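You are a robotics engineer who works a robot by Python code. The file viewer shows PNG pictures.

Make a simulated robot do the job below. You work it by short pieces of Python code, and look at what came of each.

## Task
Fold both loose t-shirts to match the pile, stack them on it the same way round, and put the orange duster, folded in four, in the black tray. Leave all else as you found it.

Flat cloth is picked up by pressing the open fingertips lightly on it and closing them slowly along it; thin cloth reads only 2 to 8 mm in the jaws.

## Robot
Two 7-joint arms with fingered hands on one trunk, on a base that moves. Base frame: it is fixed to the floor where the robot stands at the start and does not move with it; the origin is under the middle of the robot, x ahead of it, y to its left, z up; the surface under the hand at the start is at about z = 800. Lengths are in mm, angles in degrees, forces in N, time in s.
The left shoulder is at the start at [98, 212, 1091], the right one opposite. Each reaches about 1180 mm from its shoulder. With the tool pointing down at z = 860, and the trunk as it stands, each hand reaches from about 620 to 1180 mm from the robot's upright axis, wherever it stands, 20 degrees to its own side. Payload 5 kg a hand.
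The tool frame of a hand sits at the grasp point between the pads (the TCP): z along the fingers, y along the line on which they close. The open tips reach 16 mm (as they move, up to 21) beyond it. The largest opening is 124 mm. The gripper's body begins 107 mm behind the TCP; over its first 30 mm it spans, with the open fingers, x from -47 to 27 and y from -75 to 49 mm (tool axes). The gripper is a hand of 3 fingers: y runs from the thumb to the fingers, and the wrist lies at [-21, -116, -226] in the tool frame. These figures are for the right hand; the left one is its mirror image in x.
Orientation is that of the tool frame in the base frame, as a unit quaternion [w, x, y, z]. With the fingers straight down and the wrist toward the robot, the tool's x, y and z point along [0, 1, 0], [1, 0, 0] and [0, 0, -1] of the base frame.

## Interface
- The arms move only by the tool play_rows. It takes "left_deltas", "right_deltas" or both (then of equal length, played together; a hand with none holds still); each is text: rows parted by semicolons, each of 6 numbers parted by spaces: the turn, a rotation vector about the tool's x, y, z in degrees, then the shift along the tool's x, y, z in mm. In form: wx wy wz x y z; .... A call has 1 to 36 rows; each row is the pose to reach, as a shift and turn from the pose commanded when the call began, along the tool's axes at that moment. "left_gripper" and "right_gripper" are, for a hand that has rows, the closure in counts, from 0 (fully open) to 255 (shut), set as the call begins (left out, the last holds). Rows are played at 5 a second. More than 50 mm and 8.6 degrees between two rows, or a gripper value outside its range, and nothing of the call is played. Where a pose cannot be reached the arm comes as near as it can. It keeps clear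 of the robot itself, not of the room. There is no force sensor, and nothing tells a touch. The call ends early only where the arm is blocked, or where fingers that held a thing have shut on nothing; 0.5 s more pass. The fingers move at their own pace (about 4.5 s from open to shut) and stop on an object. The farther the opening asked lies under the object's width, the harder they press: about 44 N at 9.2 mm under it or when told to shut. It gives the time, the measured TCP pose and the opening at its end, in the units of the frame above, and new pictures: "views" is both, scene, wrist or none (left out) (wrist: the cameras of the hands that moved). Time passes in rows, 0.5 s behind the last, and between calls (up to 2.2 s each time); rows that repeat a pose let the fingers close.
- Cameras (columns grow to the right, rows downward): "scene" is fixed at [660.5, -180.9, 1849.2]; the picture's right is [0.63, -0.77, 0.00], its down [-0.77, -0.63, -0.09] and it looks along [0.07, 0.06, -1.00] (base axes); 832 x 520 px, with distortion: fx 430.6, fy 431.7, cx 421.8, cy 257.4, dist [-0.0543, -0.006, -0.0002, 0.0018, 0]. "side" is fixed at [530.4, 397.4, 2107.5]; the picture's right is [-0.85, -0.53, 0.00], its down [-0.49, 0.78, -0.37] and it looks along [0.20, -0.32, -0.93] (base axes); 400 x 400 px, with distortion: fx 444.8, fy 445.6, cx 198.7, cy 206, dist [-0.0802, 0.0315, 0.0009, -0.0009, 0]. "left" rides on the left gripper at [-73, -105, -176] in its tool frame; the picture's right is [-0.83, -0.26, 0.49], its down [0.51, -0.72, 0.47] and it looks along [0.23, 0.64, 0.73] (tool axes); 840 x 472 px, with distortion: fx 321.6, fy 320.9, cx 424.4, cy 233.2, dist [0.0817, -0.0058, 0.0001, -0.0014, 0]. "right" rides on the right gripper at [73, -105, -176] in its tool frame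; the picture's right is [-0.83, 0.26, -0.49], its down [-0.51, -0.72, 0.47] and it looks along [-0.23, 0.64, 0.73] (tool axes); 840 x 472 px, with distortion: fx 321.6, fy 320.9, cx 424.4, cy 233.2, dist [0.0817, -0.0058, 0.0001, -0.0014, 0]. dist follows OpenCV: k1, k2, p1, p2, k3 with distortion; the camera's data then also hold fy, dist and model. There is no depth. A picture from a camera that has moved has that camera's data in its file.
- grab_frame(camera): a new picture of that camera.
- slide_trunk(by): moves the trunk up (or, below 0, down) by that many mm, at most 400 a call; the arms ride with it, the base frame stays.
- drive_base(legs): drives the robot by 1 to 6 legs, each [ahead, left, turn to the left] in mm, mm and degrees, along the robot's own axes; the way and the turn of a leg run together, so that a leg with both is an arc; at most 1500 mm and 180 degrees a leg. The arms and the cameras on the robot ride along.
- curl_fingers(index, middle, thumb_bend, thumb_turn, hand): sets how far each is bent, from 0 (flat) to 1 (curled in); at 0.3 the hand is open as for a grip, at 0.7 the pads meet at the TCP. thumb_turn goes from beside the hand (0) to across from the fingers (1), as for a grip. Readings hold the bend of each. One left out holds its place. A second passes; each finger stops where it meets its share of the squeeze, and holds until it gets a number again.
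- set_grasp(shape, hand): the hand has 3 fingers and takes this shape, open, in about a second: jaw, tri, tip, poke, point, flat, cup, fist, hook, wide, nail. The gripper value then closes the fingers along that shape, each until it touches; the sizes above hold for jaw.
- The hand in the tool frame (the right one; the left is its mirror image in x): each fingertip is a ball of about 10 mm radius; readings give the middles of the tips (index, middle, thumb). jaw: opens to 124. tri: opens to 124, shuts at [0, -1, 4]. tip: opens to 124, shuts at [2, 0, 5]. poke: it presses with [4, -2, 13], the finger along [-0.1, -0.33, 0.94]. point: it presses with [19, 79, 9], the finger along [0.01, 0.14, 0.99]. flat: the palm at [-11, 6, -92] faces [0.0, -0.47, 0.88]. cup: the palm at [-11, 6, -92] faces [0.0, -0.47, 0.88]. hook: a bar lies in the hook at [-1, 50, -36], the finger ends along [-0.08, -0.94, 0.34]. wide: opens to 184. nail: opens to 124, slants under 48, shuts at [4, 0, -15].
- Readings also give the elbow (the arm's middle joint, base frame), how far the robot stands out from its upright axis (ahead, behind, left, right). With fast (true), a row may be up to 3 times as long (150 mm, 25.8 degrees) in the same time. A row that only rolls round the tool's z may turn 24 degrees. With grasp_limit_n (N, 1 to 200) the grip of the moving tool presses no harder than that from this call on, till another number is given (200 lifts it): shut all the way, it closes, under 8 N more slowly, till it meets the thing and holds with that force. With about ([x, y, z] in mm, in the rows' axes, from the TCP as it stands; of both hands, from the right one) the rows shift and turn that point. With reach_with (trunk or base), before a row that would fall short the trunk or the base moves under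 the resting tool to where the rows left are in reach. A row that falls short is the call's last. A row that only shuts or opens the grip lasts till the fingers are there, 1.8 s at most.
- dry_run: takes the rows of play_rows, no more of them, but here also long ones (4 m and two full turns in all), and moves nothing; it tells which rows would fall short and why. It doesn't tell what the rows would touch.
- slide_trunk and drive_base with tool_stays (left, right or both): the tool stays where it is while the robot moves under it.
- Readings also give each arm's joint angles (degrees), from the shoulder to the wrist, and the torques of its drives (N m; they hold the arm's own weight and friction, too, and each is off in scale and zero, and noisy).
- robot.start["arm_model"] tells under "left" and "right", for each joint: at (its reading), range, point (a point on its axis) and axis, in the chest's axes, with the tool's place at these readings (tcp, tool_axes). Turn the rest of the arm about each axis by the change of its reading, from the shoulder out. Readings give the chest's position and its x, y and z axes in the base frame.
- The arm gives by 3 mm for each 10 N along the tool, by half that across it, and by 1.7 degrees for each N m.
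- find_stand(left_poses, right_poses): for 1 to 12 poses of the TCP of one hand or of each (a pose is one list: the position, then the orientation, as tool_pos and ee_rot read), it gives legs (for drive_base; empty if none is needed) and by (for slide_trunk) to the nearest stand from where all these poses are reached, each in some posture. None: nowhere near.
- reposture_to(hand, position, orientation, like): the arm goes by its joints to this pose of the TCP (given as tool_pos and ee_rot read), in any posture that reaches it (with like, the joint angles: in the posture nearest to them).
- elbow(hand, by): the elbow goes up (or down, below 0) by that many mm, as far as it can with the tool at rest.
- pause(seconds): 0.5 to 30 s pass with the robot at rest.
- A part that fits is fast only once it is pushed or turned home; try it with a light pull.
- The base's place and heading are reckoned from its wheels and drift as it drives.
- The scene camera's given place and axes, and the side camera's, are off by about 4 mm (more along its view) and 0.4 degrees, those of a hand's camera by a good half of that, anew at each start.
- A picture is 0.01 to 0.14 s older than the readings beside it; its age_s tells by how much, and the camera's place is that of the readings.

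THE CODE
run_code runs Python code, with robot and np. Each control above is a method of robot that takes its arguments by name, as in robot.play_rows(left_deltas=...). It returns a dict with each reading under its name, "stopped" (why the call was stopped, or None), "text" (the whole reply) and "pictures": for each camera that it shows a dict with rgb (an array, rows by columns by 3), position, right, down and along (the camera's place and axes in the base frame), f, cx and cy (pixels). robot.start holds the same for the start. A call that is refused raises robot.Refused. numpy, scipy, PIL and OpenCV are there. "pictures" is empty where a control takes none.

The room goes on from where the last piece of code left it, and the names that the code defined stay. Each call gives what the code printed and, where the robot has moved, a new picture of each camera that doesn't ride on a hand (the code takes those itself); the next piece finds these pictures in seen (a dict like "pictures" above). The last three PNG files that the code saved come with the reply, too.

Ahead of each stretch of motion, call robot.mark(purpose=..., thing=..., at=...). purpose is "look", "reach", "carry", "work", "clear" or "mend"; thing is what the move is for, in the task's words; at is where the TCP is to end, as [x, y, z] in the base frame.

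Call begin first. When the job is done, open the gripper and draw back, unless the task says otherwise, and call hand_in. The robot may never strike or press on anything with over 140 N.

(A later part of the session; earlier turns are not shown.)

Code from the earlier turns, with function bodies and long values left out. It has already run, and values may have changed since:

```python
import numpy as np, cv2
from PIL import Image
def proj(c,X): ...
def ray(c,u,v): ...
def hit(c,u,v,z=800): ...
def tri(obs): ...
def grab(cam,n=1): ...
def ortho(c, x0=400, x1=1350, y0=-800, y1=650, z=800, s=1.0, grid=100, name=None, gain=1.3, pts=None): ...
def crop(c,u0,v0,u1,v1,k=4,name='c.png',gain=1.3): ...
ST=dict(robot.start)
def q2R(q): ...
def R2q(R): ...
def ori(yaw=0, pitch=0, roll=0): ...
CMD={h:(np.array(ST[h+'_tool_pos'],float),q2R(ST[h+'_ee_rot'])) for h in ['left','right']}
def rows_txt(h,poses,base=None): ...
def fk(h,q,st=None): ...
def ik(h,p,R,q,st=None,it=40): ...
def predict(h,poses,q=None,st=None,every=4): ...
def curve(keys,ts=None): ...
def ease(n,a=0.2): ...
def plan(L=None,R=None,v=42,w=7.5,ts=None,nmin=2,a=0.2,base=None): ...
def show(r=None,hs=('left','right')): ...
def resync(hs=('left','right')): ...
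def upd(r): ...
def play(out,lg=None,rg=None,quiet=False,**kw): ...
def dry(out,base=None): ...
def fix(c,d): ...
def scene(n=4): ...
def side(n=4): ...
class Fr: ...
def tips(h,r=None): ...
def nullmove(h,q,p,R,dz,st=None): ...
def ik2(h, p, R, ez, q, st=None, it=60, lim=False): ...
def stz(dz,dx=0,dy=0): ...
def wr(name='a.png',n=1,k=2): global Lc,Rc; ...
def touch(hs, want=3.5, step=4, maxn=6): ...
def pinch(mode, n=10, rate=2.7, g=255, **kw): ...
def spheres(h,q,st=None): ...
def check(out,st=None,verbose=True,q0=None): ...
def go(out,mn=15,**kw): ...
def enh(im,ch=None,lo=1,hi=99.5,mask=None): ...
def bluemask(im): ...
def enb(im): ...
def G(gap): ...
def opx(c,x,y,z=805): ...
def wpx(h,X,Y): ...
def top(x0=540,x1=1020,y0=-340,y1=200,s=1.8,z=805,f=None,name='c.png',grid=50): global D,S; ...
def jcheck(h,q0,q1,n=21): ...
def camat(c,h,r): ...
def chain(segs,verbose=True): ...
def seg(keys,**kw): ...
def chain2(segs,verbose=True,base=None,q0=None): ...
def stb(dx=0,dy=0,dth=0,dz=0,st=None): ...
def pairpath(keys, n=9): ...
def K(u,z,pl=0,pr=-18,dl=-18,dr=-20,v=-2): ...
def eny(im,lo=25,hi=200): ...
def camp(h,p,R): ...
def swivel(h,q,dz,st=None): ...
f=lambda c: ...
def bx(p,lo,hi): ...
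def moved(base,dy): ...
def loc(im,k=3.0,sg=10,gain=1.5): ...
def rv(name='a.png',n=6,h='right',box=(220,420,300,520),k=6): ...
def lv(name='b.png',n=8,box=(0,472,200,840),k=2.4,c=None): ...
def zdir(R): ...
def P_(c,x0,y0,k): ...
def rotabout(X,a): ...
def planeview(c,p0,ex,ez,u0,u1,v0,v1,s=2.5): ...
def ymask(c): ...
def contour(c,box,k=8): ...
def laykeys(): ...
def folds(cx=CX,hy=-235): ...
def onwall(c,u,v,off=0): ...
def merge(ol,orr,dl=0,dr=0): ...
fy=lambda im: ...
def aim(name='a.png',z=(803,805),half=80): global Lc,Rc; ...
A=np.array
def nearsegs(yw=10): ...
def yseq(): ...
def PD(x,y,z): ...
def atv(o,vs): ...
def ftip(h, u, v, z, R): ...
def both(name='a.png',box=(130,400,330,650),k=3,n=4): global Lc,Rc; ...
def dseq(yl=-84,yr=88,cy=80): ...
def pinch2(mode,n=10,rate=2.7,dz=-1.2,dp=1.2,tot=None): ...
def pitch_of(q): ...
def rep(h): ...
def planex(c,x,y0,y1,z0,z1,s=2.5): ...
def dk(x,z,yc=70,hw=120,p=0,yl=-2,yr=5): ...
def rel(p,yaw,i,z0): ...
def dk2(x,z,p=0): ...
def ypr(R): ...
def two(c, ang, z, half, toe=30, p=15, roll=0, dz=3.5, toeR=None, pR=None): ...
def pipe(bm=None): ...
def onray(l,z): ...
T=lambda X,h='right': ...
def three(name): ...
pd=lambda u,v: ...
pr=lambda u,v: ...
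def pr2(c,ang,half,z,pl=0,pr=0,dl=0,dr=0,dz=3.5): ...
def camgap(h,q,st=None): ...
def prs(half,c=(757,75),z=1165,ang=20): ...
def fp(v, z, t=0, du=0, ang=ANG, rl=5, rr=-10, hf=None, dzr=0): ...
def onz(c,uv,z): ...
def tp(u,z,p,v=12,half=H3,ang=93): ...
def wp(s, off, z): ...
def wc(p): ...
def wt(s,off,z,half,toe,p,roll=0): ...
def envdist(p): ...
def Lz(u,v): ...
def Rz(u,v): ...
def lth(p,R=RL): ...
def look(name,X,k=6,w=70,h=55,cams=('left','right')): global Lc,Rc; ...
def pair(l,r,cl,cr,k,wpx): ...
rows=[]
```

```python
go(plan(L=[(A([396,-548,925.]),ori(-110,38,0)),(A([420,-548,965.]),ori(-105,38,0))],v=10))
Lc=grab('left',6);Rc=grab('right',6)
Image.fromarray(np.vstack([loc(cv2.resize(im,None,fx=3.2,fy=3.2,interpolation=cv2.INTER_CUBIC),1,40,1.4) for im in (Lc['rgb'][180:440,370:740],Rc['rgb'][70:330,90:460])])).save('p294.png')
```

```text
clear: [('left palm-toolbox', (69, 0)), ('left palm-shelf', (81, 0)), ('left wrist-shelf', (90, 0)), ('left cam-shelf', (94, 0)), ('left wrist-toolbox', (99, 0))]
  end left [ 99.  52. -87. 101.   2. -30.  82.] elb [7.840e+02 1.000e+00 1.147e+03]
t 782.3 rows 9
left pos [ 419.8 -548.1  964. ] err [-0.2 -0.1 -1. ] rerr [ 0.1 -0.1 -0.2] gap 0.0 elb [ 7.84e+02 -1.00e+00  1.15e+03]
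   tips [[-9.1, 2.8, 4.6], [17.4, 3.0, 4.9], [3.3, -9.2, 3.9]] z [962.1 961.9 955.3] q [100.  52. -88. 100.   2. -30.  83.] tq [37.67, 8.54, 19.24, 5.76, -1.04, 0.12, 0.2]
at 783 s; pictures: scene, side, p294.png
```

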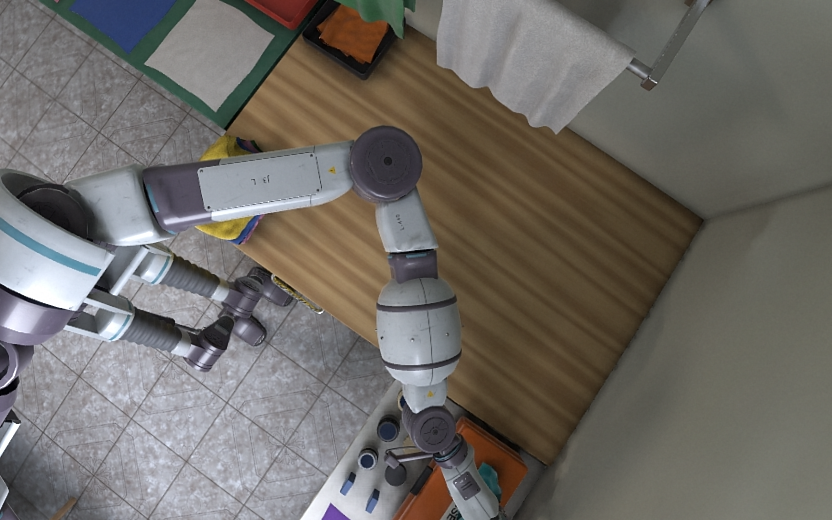

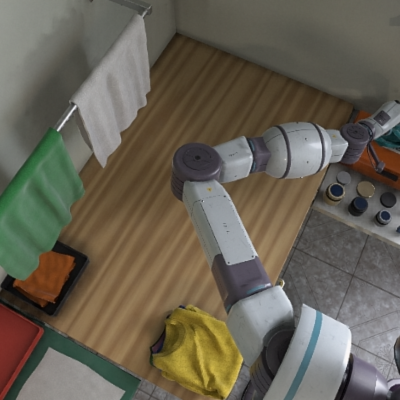

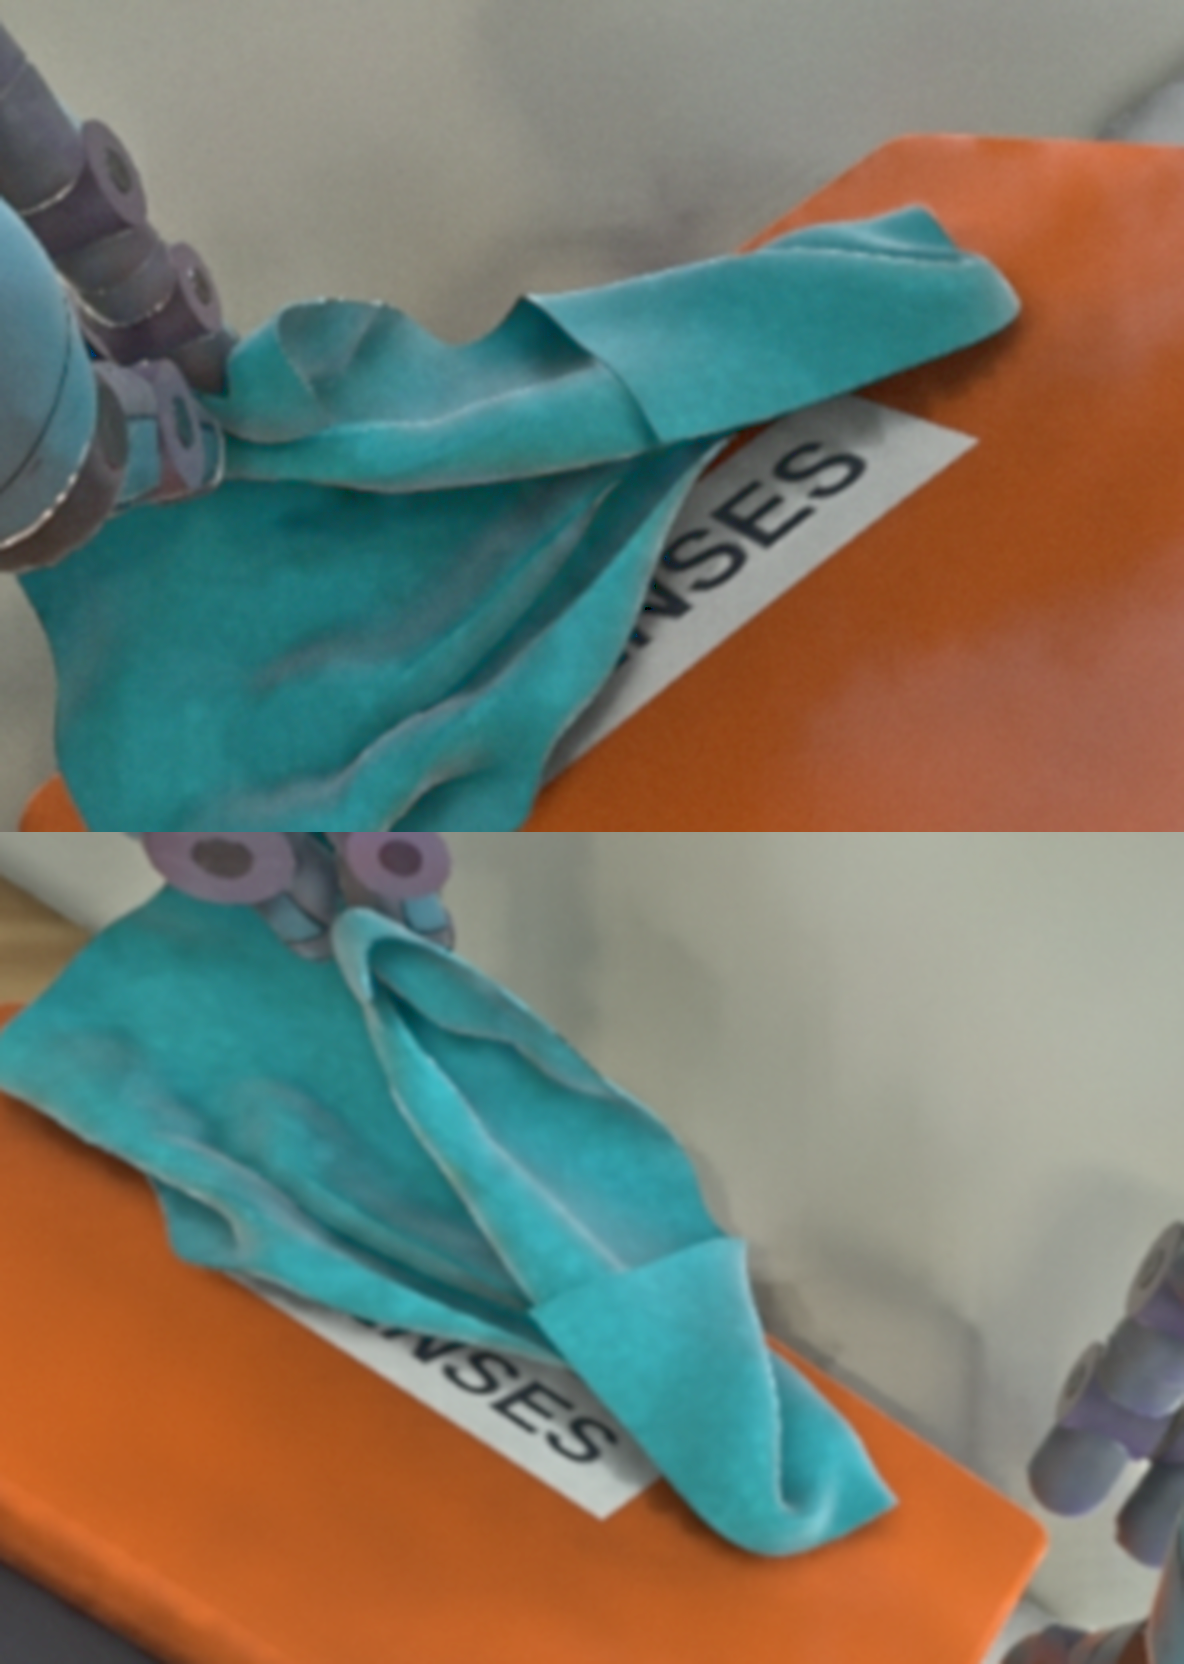

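```python
def pr_(l,r): 
    X,e=tri([(Lc,370+(l[0]+.5)/3.2-.5,180+(l[1]+.5)/3.2-.5),(Rc,90+(r[0]+.5)/3.2-.5,70+(r[1]-832+.5)/3.2-.5)]); return X.round(1),round(e[0],1)
for k,(l,r) in {'C2':((660,443),(528,1312)),'apex':((527,295),(745,1240)),'dip':((450,345),(690,1170)),'dip2':((450,345),(715,1228)),'hump':((380,303),(655,1120)),'hump0':((290,310),(610,1095)),'C1':((332,422),(372,1002)),'rend':((1018,310),(760,1550)),'rcorner':((920,207),(897,1500)),'foldmid':((400,490),(410,1115)),'label':((978,440),(602,1520))}.items(): print(k,pr_(l,r))
look('p295.png',[385,-560,940],k=6,w=75,h=65)
```

```text
C2 (array([ 340.3, -536.9,  895.4]), np.float64(2.9))
apex (array([ 330.4, -603.7,  905.7]), np.float64(2.2))
dip (array([ 356.2, -604.3,  909.7]), np.float64(1.2))
dip2 (array([ 351.3, -621.8,  893.5]), np.float64(5.5))
hump (array([ 365.6, -594.8,  928.9]), np.float64(4.2))
hump0 (array([ 383.4, -596.4,  933.3]), np.float64(11.4))
C1 (array([ 395. , -530.5,  945.5]), np.float64(0.4))
rend (array([ 259.4, -542.7,  872.5]), np.float64(2.3))
rcorner (array([ 242.7, -580.2,  880.5]), np.float64(1.5))
foldmid (array([ 390.7, -541.7,  917.7]), np.float64(1.6))
label (array([ 291.9, -522.4,  870. ]), np.float64(2.8))
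crop 403 229 6
crop 175 69 6
at 783 s; pictures: p295.png
```

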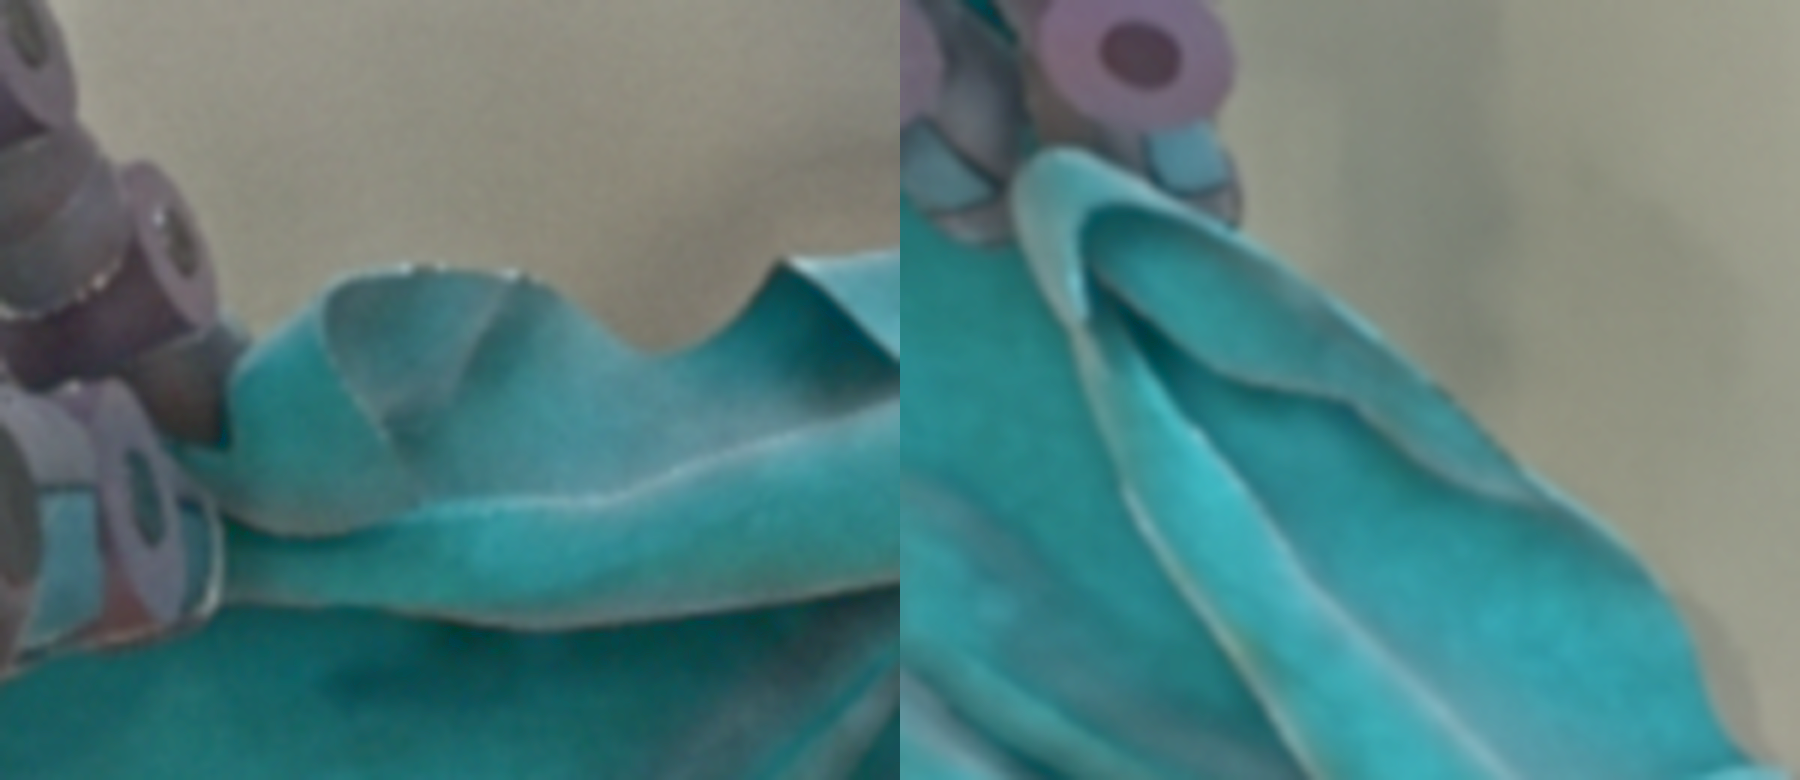

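```python
def rth(p,R,gap): return (A(p,float)-R.apply([0,-(gap/2+11),3.6]),R)
RR=ori(-76,40,12)
o=plan(L=[(A([418,-548,985.]),ori(-108,36,-6))],R=[(A([255,-500,945.]),ori(-75,32,9)),rth([326,-506,897],RR,41)],v=18)
robot.mark(purpose='mend',thing='teal towel',at=[330,-530,905])
go(o,rg=G(41))
print(tips('right').round(1))
look('p296.png',[335,-550,905],k=5,w=90,h=75)
```

```text
clear: [('right palm-red', (40, 0)), ('right fore-shelf', (47, 10)), ('right palm-toolbox', (77, 10)), ('Lcam-Rcam', (86, 10)), ('right wrist-shelf', (89, 10))]
  end left [107.  53. -94.  98.  12. -19.  79.] elb [ 7.910e+02 -1.000e+00  1.185e+03]
  end right [ 73.  25. -60.  98.  -8. -45.  69.] elb [-166.  -97.  946.]
t 785.3 rows 11
left pos [ 417.6 -548.3  984.7] err [-0.4 -0.3 -0.3] rerr [ 0.   0.3 -0.1] gap 0.0 elb [ 790.   -2. 1185.]
   tips [[-9.1, 2.8, 4.6], [17.4, 3.0, 4.9], [3.3, -9.2, 3.9]] z [983.4 981.1 975.9] q [107.  53. -94.  98.  13. -19.  79.] tq [37.19, 7.54, 19.27, 5.19, -0.57, 0.36, 0.26]
right pos [ 331.8 -527.   919.8] err [ 1.2  0.4 -0.1] rerr [ 0.2 -0.1  0.1] gap 37.8 elb [-165.  -98.  948.]
   tips [[8.6, 30.0, 5.3], [-16.2, 29.9, 5.4], [-0.4, -30.3, 4.9]] z [936.4 932.3 896.7] q [ 73.  25. -60.  98.  -8. -46.  70.] tq [39.22, 0.1, 12.84, 8.99, -0.93, 0.87, 0.26]
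[[ 347.1 -549.2  936.4]
 [ 324.3 -558.2  932.3]
 [ 327.6 -507.3  896.7]]
crop 475 249 5
crop 329 232 5
at 785 s; pictures: scene, side, p296.png
```

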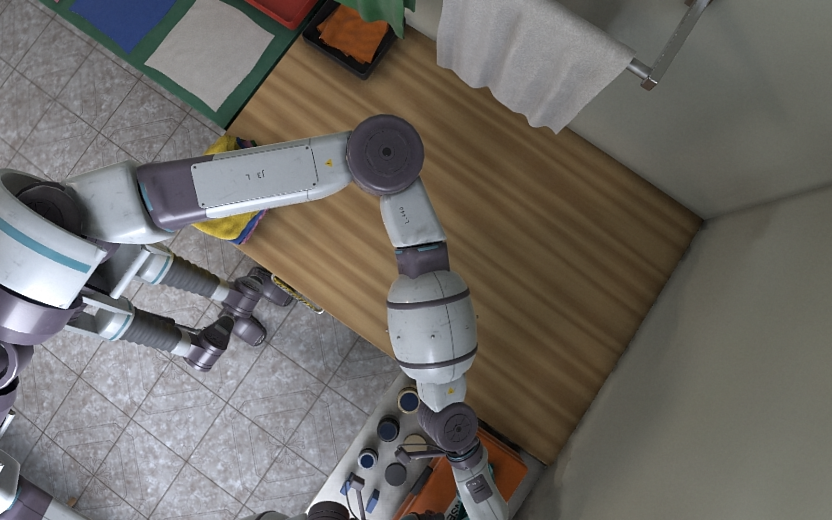

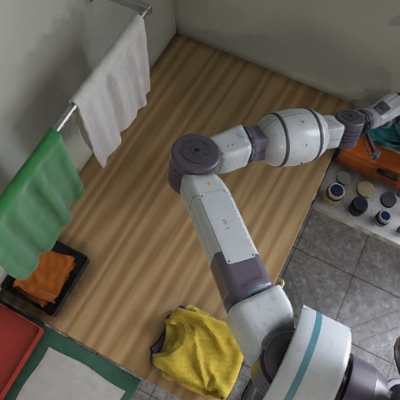

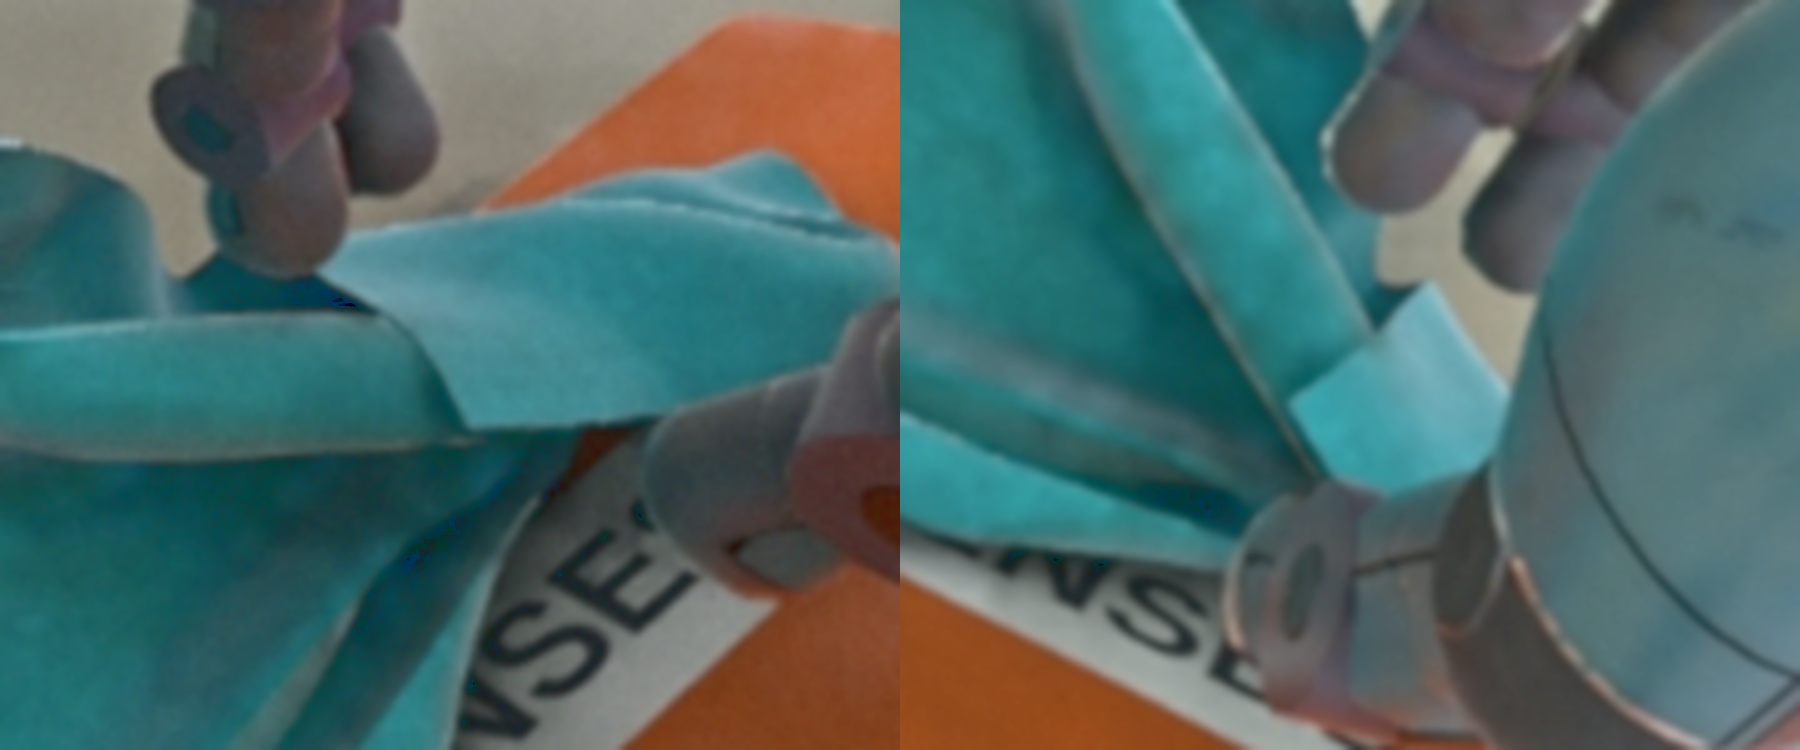

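```python
for k,(l,r) in {'C2':((472,428),(1287,405)),'ridge':((385,315),(1372,338)),'apex':((225,252),(1430,282)),'thumb':((728,503),(1305,590)),'index':((283,210),(1398,148)),'middle':((380,135),(1528,232)),'fold':((470,442),(1295,440))}.items():
    print(k,pair(l,r,(475,249),(329,232),5,900))
```

```text
C2 (array([ 340.2, -541.5,  902. ]), np.float64(1.9))
ridge (array([ 334.9, -563.4,  908.5]), np.float64(2.1))
apex (array([ 334.8, -615.9,  902. ]), np.float64(0.1))
thumb (array([ 325.2, -515.5,  893.3]), np.float64(2.2))
index (array([ 343.6, -557.8,  938.2]), np.float64(1.1))
middle (array([ 320.7, -566.4,  933.7]), np.float64(1.5))
fold (array([ 338. , -549.1,  894. ]), np.float64(1.6))
at 785 s; pictures: none, as the robot has not moved
```

```python
def rth(p,R,gap): return (A(p,float)-R.apply([0,-(gap/2+11.3),4.5]),R)
TH0=[318,-512,887]
go(plan(L=[(A([418,-548,999.]),CMD['left'][1])],R=[rth([319,-513,890],ori(-81,33,15),38),rth(TH0,ori(-82,26,15),38)],v=7,w=4),quiet=True)
print(tips('right').round(1))
rows=[]
for i in range(6):
    g=max(13,38-5.2*(i+1)); span=g+22.5; dzf=26-3*(38-g)/25
    rows.append(rth(TH0,ori(-82,np.degrees(np.arcsin(dzf/span)),15),g))
go({'right':rows},rg=G(14))
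print(tips('right').round(1))
look('p297.png',[328,-535,900],k=5,w=90,h=75)
```

```text
clear: [('right fore-shelf', (49, 0)), ('Lcam-Rcam', (70, 5)), ('right palm-toolbox', (75, 2)), ('right palm-shelf', (87, 2)), ('right wrist-shelf', (91, 0))]
  end left [109.  53. -95.  98.  15. -19.  78.] elb [ 7.920e+02 -1.000e+00  1.195e+03]
  end right [ 78.  25. -61.  95.   9. -54.  67.] elb [-157. -122.  975.]
[[ 335.4 -563.5  914.4]
 [ 312.1 -569.6  908.5]
 [ 319.1 -511.9  886.3]]
clear: [('right fore-shelf', (27, 5)), ('right palm-toolbox', (56, 4)), ('right wrist-shelf', (67, 5)), ('right palm-shelf', (68, 4)), ('Lcam-Rcam', (72, 0))]
  end right [ 70.  25. -59.  99. -14. -47.  75.] elb [-165.  -81.  929.]
t 788.7 rows 6
right pos [ 319.5 -522.7  902.1] err [1.2 0.1 0.3] rerr [-0.   0.3 -0.2] gap 6.3 elb [-165.  -80.  929.]
   tips [[7.7, 9.9, 3.9], [-15.4, 10.7, 4.2], [-0.2, -9.1, 0.6]] z [907.2 902.9 895.7] q [ 70.  25. -59.  99. -14. -47.  75.] tq [36.89, -0.37, 11.68, 8.87, -0.89, 0.63, 0.18]
[[ 329.1 -530.1  907.2]
 [ 307.8 -537.9  902.9]
 [ 318.5 -516.3  895.7]]
crop 506 272 5
crop 325 217 5
at 789 s; pictures: scene, side, p297.png
```

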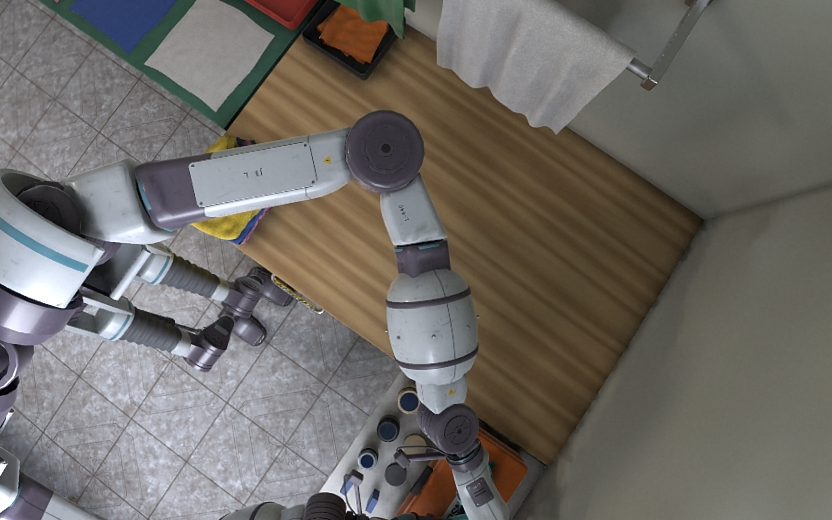

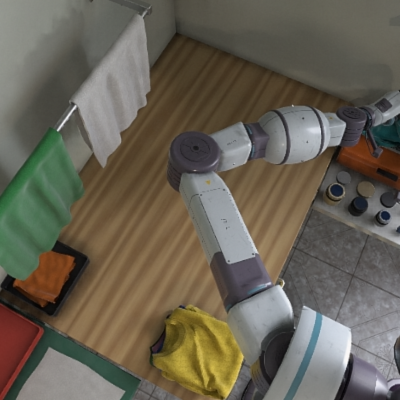

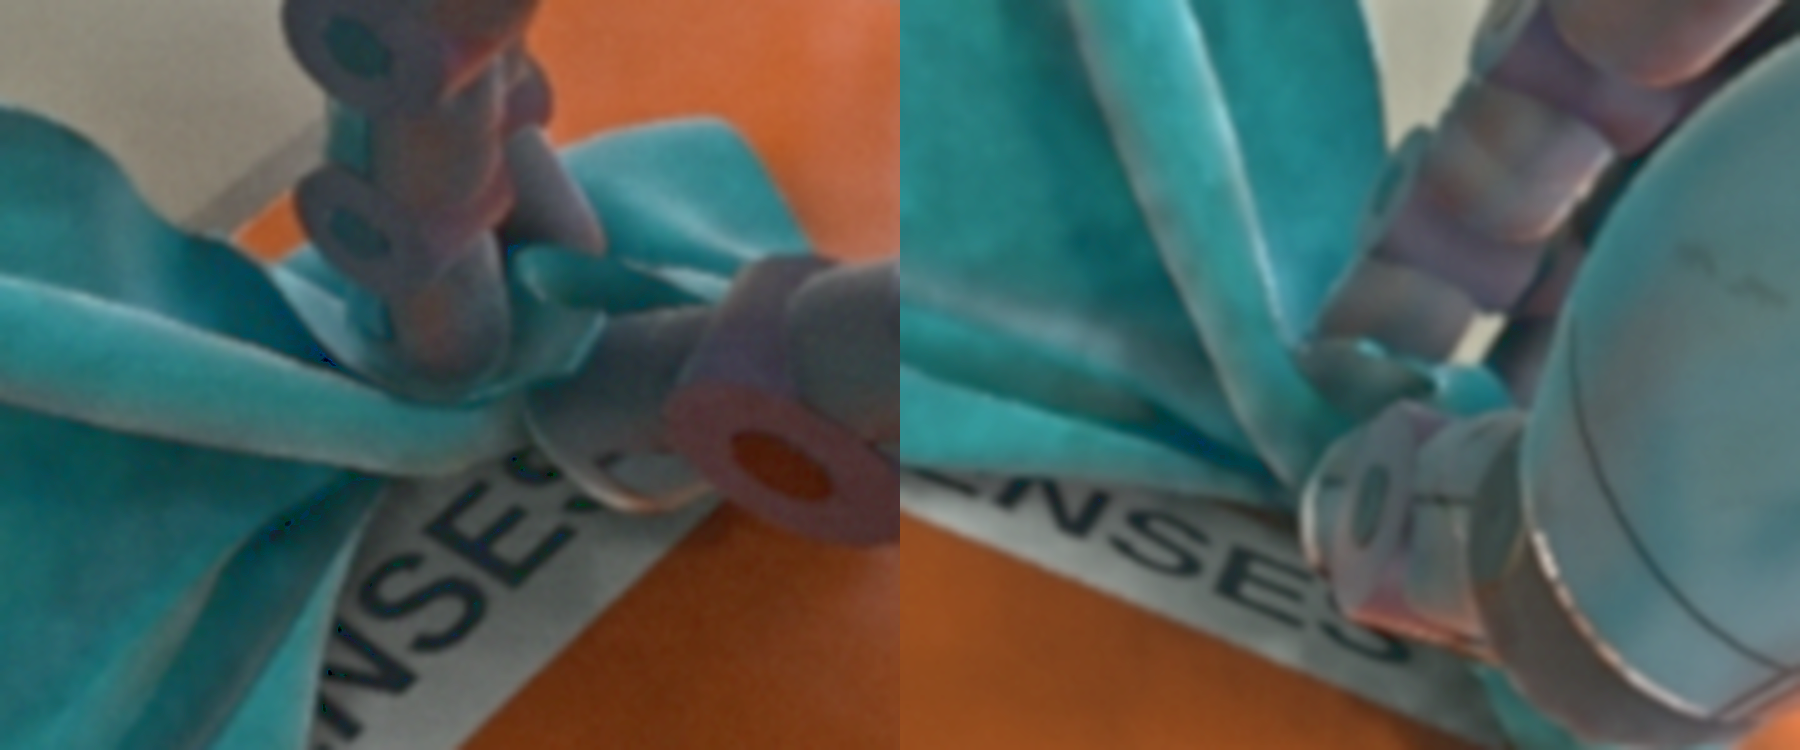

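```python
p,R=CMD['right']
go({'right':[(p+[0,0,z],R) for z in (3,5,6,6)]},rg=255,grasp_limit_n=40,quiet=True)
print(ST['right_finger_gap'],ST['right_fingertips'])
go(plan(R=[(p+[-4,-8,35],ori(-80,42,12)),(A([285,-548,965.]),ori(-76,38,8))],v=10))
Lc=grab('left',6);Rc=grab('right',6)
Image.fromarray(np.hstack([loc(cv2.resize(im,None,fx=2.6,fy=2.6,interpolation=cv2.INTER_CUBIC),1,40,1.4) for im in (Lc['rgb'][150:472,370:720],Rc['rgb'][150:472,130:480])])).save('p298.png')
```

```text
clear: [('right fore-shelf', (29, 0)), ('right palm-toolbox', (59, 0)), ('right wrist-shelf', (70, 0)), ('right palm-shelf', (71, 0)), ('right cam-shelf', (96, 0))]
  end right [ 70.  25. -59.  99. -13. -48.  75.] elb [-166.  -82.  931.]
0.0 [[8.3, 8.7, 4.2], [-14.2, 4.4, 3.4], [0.3, -6.1, 1.9]]
clear: [('right fore-shelf', (33, 0)), ('right palm-red', (59, 9)), ('right palm-toolbox', (66, 0)), ('right wrist-shelf', (75, 0)), ('right palm-shelf', (78, 0))]
  end right [ 79.  30. -60. 100.   0. -50.  66.] elb [-195. -116.  989.]
t 793.1 rows 10
right pos [ 286.3 -547.9  965.9] err [1.3 0.1 0.9] rerr [ 0.  -0.1 -0.1] gap 0.0 elb [-193. -116.  987.]
   tips [[9.4, 8.3, 4.0], [-17.0, 4.8, 3.2], [-0.5, -5.1, 0.7]] z [968.9 964.5 962.2] q [ 79.  29. -60. 100.   0. -50.  65.] tq [40.59, 1.17, 12.82, 6.91, -0.85, 0.72, 0.13]
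at 793 s; pictures: scene, side, p298.png
```

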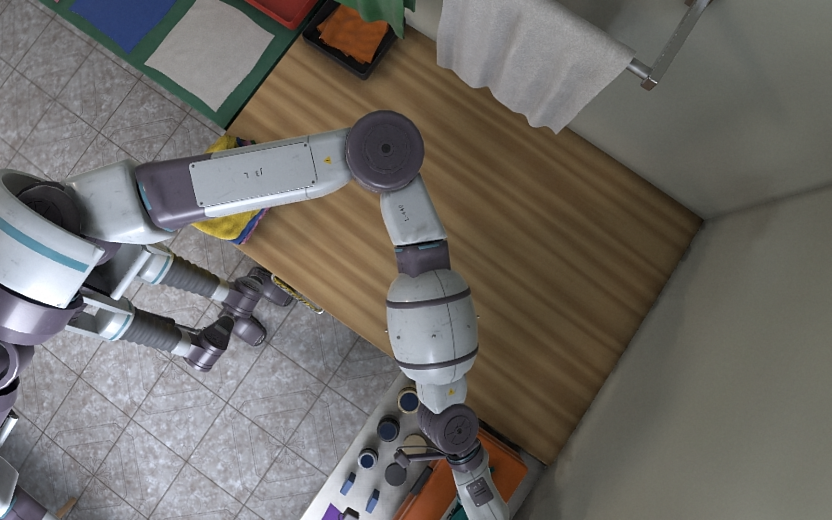

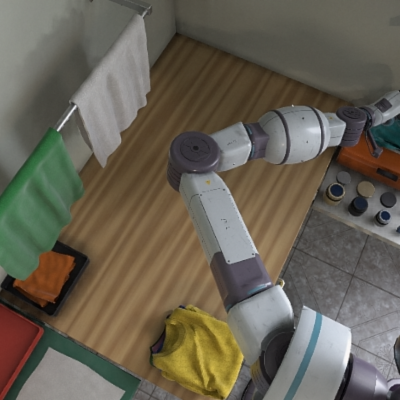

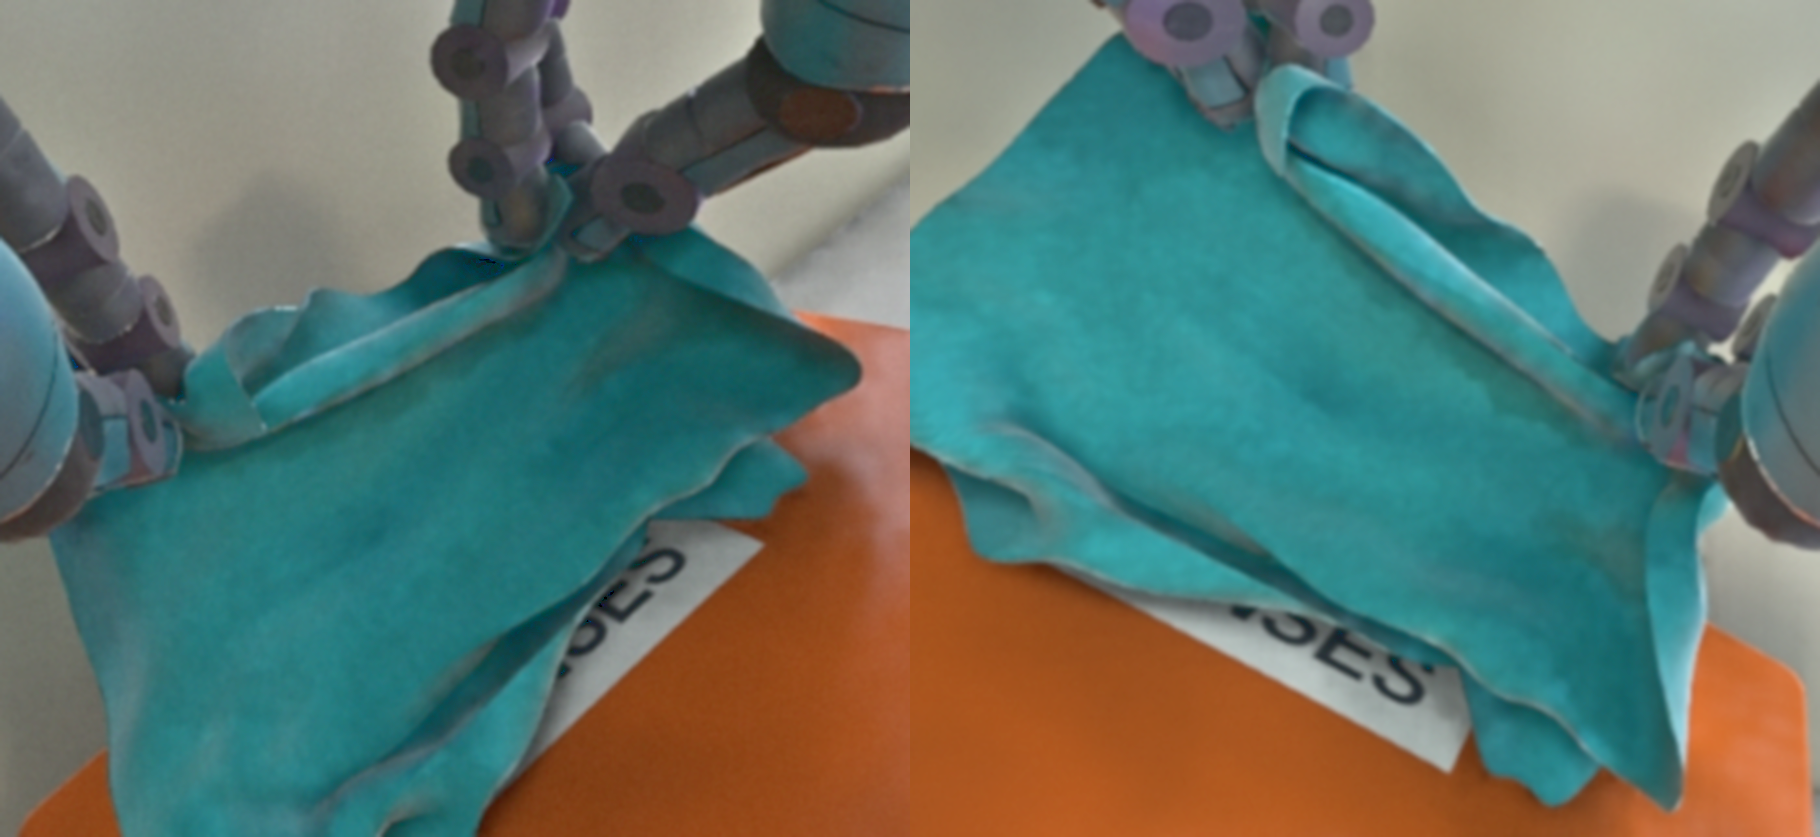

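```python
p,R=CMD['right']
play({'right':[(p,R)]*2},rg=255,grasp_limit_n=4,quiet=True); print(ST['right_finger_gap'],ST['right_fingertips'])
o=plan(L=[(A([428,-505,1012.]),ori(-105,42,-4))],R=[(A([268,-515,1005.]),ori(-74,44,6))],v=8)
go(o)
Lc=grab('left',6);Rc=grab('right',6)
Image.fromarray(np.hstack([loc(cv2.resize(im,None,fx=2.4,fy=2.4,interpolation=cv2.INTER_CUBIC),1,40,1.4) for im in (Lc['rgb'][130:472,370:750],Rc['rgb'][130:472,100:480])])).save('p299.png')
```

```text
0.0 [[9.2, 9.6, 4.7], [-14.5, 6.4, 3.7], [1.5, -7.0, 2.0]]
clear: [('right palm-red', (58, 2)), ('right fore-shelf', (93, 0)), ('Lcam-Rcam', (98, 0)), ('left palm-brack', (107, 0)), ('right elbow-shelf', (109, 0))]
  end left [ 98.  58. -84. 108.  -0. -28.  85.] elb [ 815.   43. 1154.]
  end right [ 76.  33. -58. 109.  -5. -51.  66.] elb [-222.  -98.  985.]
t 796.4 rows 9
left pos [ 427.5 -504.4 1012. ] err [-0.5  0.6  0. ] rerr [ 0.3 -0.1  0.2] gap 0.0 elb [ 815.   43. 1158.]
   tips [[-9.1, 2.8, 4.6], [17.4, 3.0, 4.9], [3.3, -9.2, 3.9]] z [1010.9 1009.4 1002.8] q [ 99.  58. -85. 108.  -0. -28.  85.] tq [34.28, 10.0, 19.23, 5.32, -0.92, 0.13, 0.2]
right pos [ 268.9 -514.9 1005.4] err [0.9 0.1 0.4] rerr [ 0.1 -0.3  0.1] gap 0.0 elb [-222.  -99.  986.]
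   tips [[8.8, 7.3, 5.2], [-15.7, 4.1, 5.5], [0.5, -8.6, 4.1]] z [1007.4 1003.2  996.5] q [ 77.  33. -59. 108.  -5. -52.  66.] tq [38.23, 3.2, 13.56, 6.76, -1.06, 0.71, 0.22]
at 797 s; pictures: scene, side, p299.png
```

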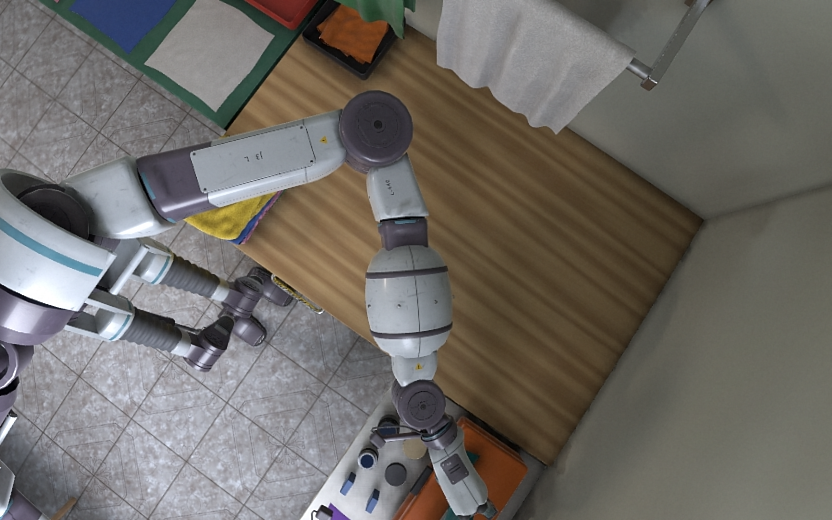

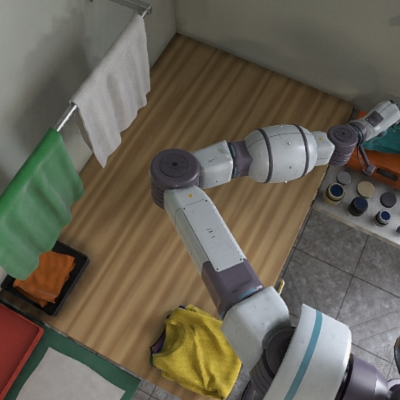

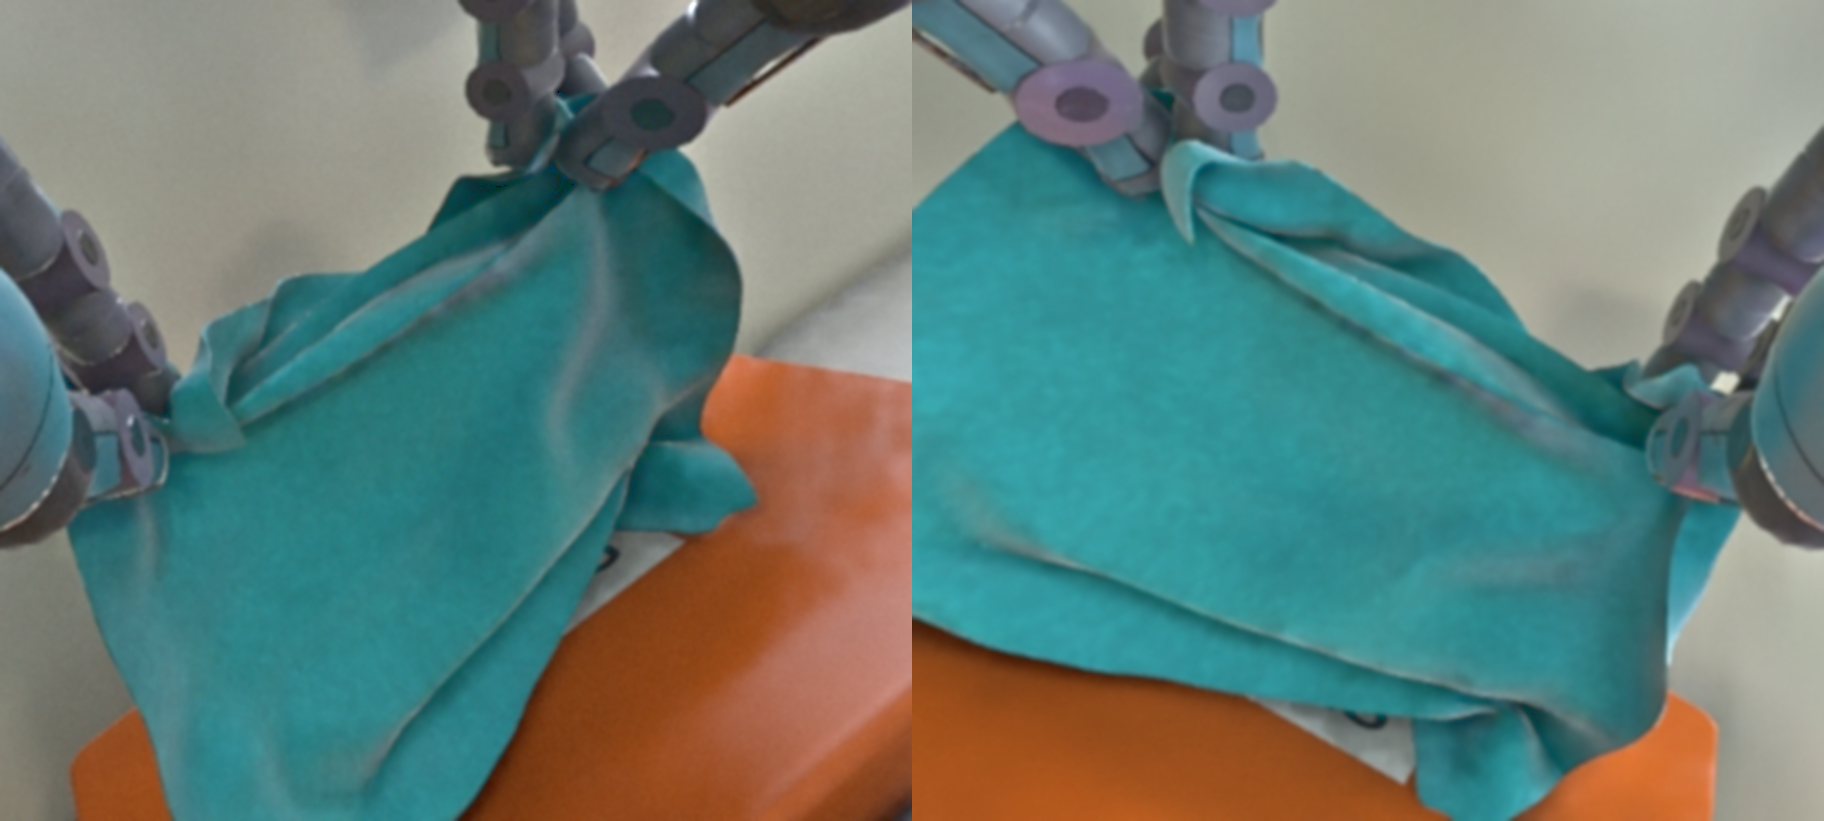

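```python
o=plan(L=[(A([434,-478,1045.]),ori(-103,48,-3))],R=[(A([246,-490,1045.]),ori(-73,48,4))],v=8)
go(o)
Lc=grab('left',6);Rc=grab('right',6)
Image.fromarray(np.hstack([loc(cv2.resize(im,None,fx=2.4,fy=2.4,interpolation=cv2.INTER_CUBIC),1,40,1.4) for im in (Lc['rgb'][110:472,370:750],Rc['rgb'][110:472,100:480])])).save('p300.png')
```

```text
clear: [('right palm-red', (65, 0)), ('right fore-shelf', (106, 0)), ('Lcam-Rcam', (109, 0)), ('right jlim4', (116, 7)), ('left jlim4', (117, 7))]
  end left [ 94.  61. -78. 115. -10. -33.  91.] elb [ 828.   70. 1145.]
  end right [ 76.  36. -57. 115.  -7. -53.  67.] elb [-248.  -87.  993.]
t 799.0 rows 8
left pos [ 432.8 -477.2 1045.5] err [-1.2  0.8  0.5] rerr [-0.1 -0.1 -0. ] gap 0.0 elb [ 827.   71. 1142.]
   tips [[-9.1, 2.8, 4.6], [16.4, 3.1, 6.3], [3.1, -7.7, 4.0]] z [1044.9 1043.  1037. ] q [ 93.  61. -78. 115. -10. -33.  91.] tq [29.99, 14.64, 19.57, 4.94, -1.34, -0.94, -0.03]
right pos [ 247.9 -489.4 1045.5] err [1.9 0.6 0.5] rerr [ 0.  -0.   0.1] gap 0.0 elb [-247.  -88.  993.]
   tips [[8.8, 7.3, 5.2], [-16.0, 4.7, 5.0], [0.5, -8.6, 4.1]] z [1047.9 1044.9 1036.4] q [ 76.  36. -57. 115.  -8. -54.  67.] tq [36.42, 5.75, 14.22, 4.17, -1.49, -0.22, -0.04]
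at 805 s; pictures: scene, side, p300.png
```

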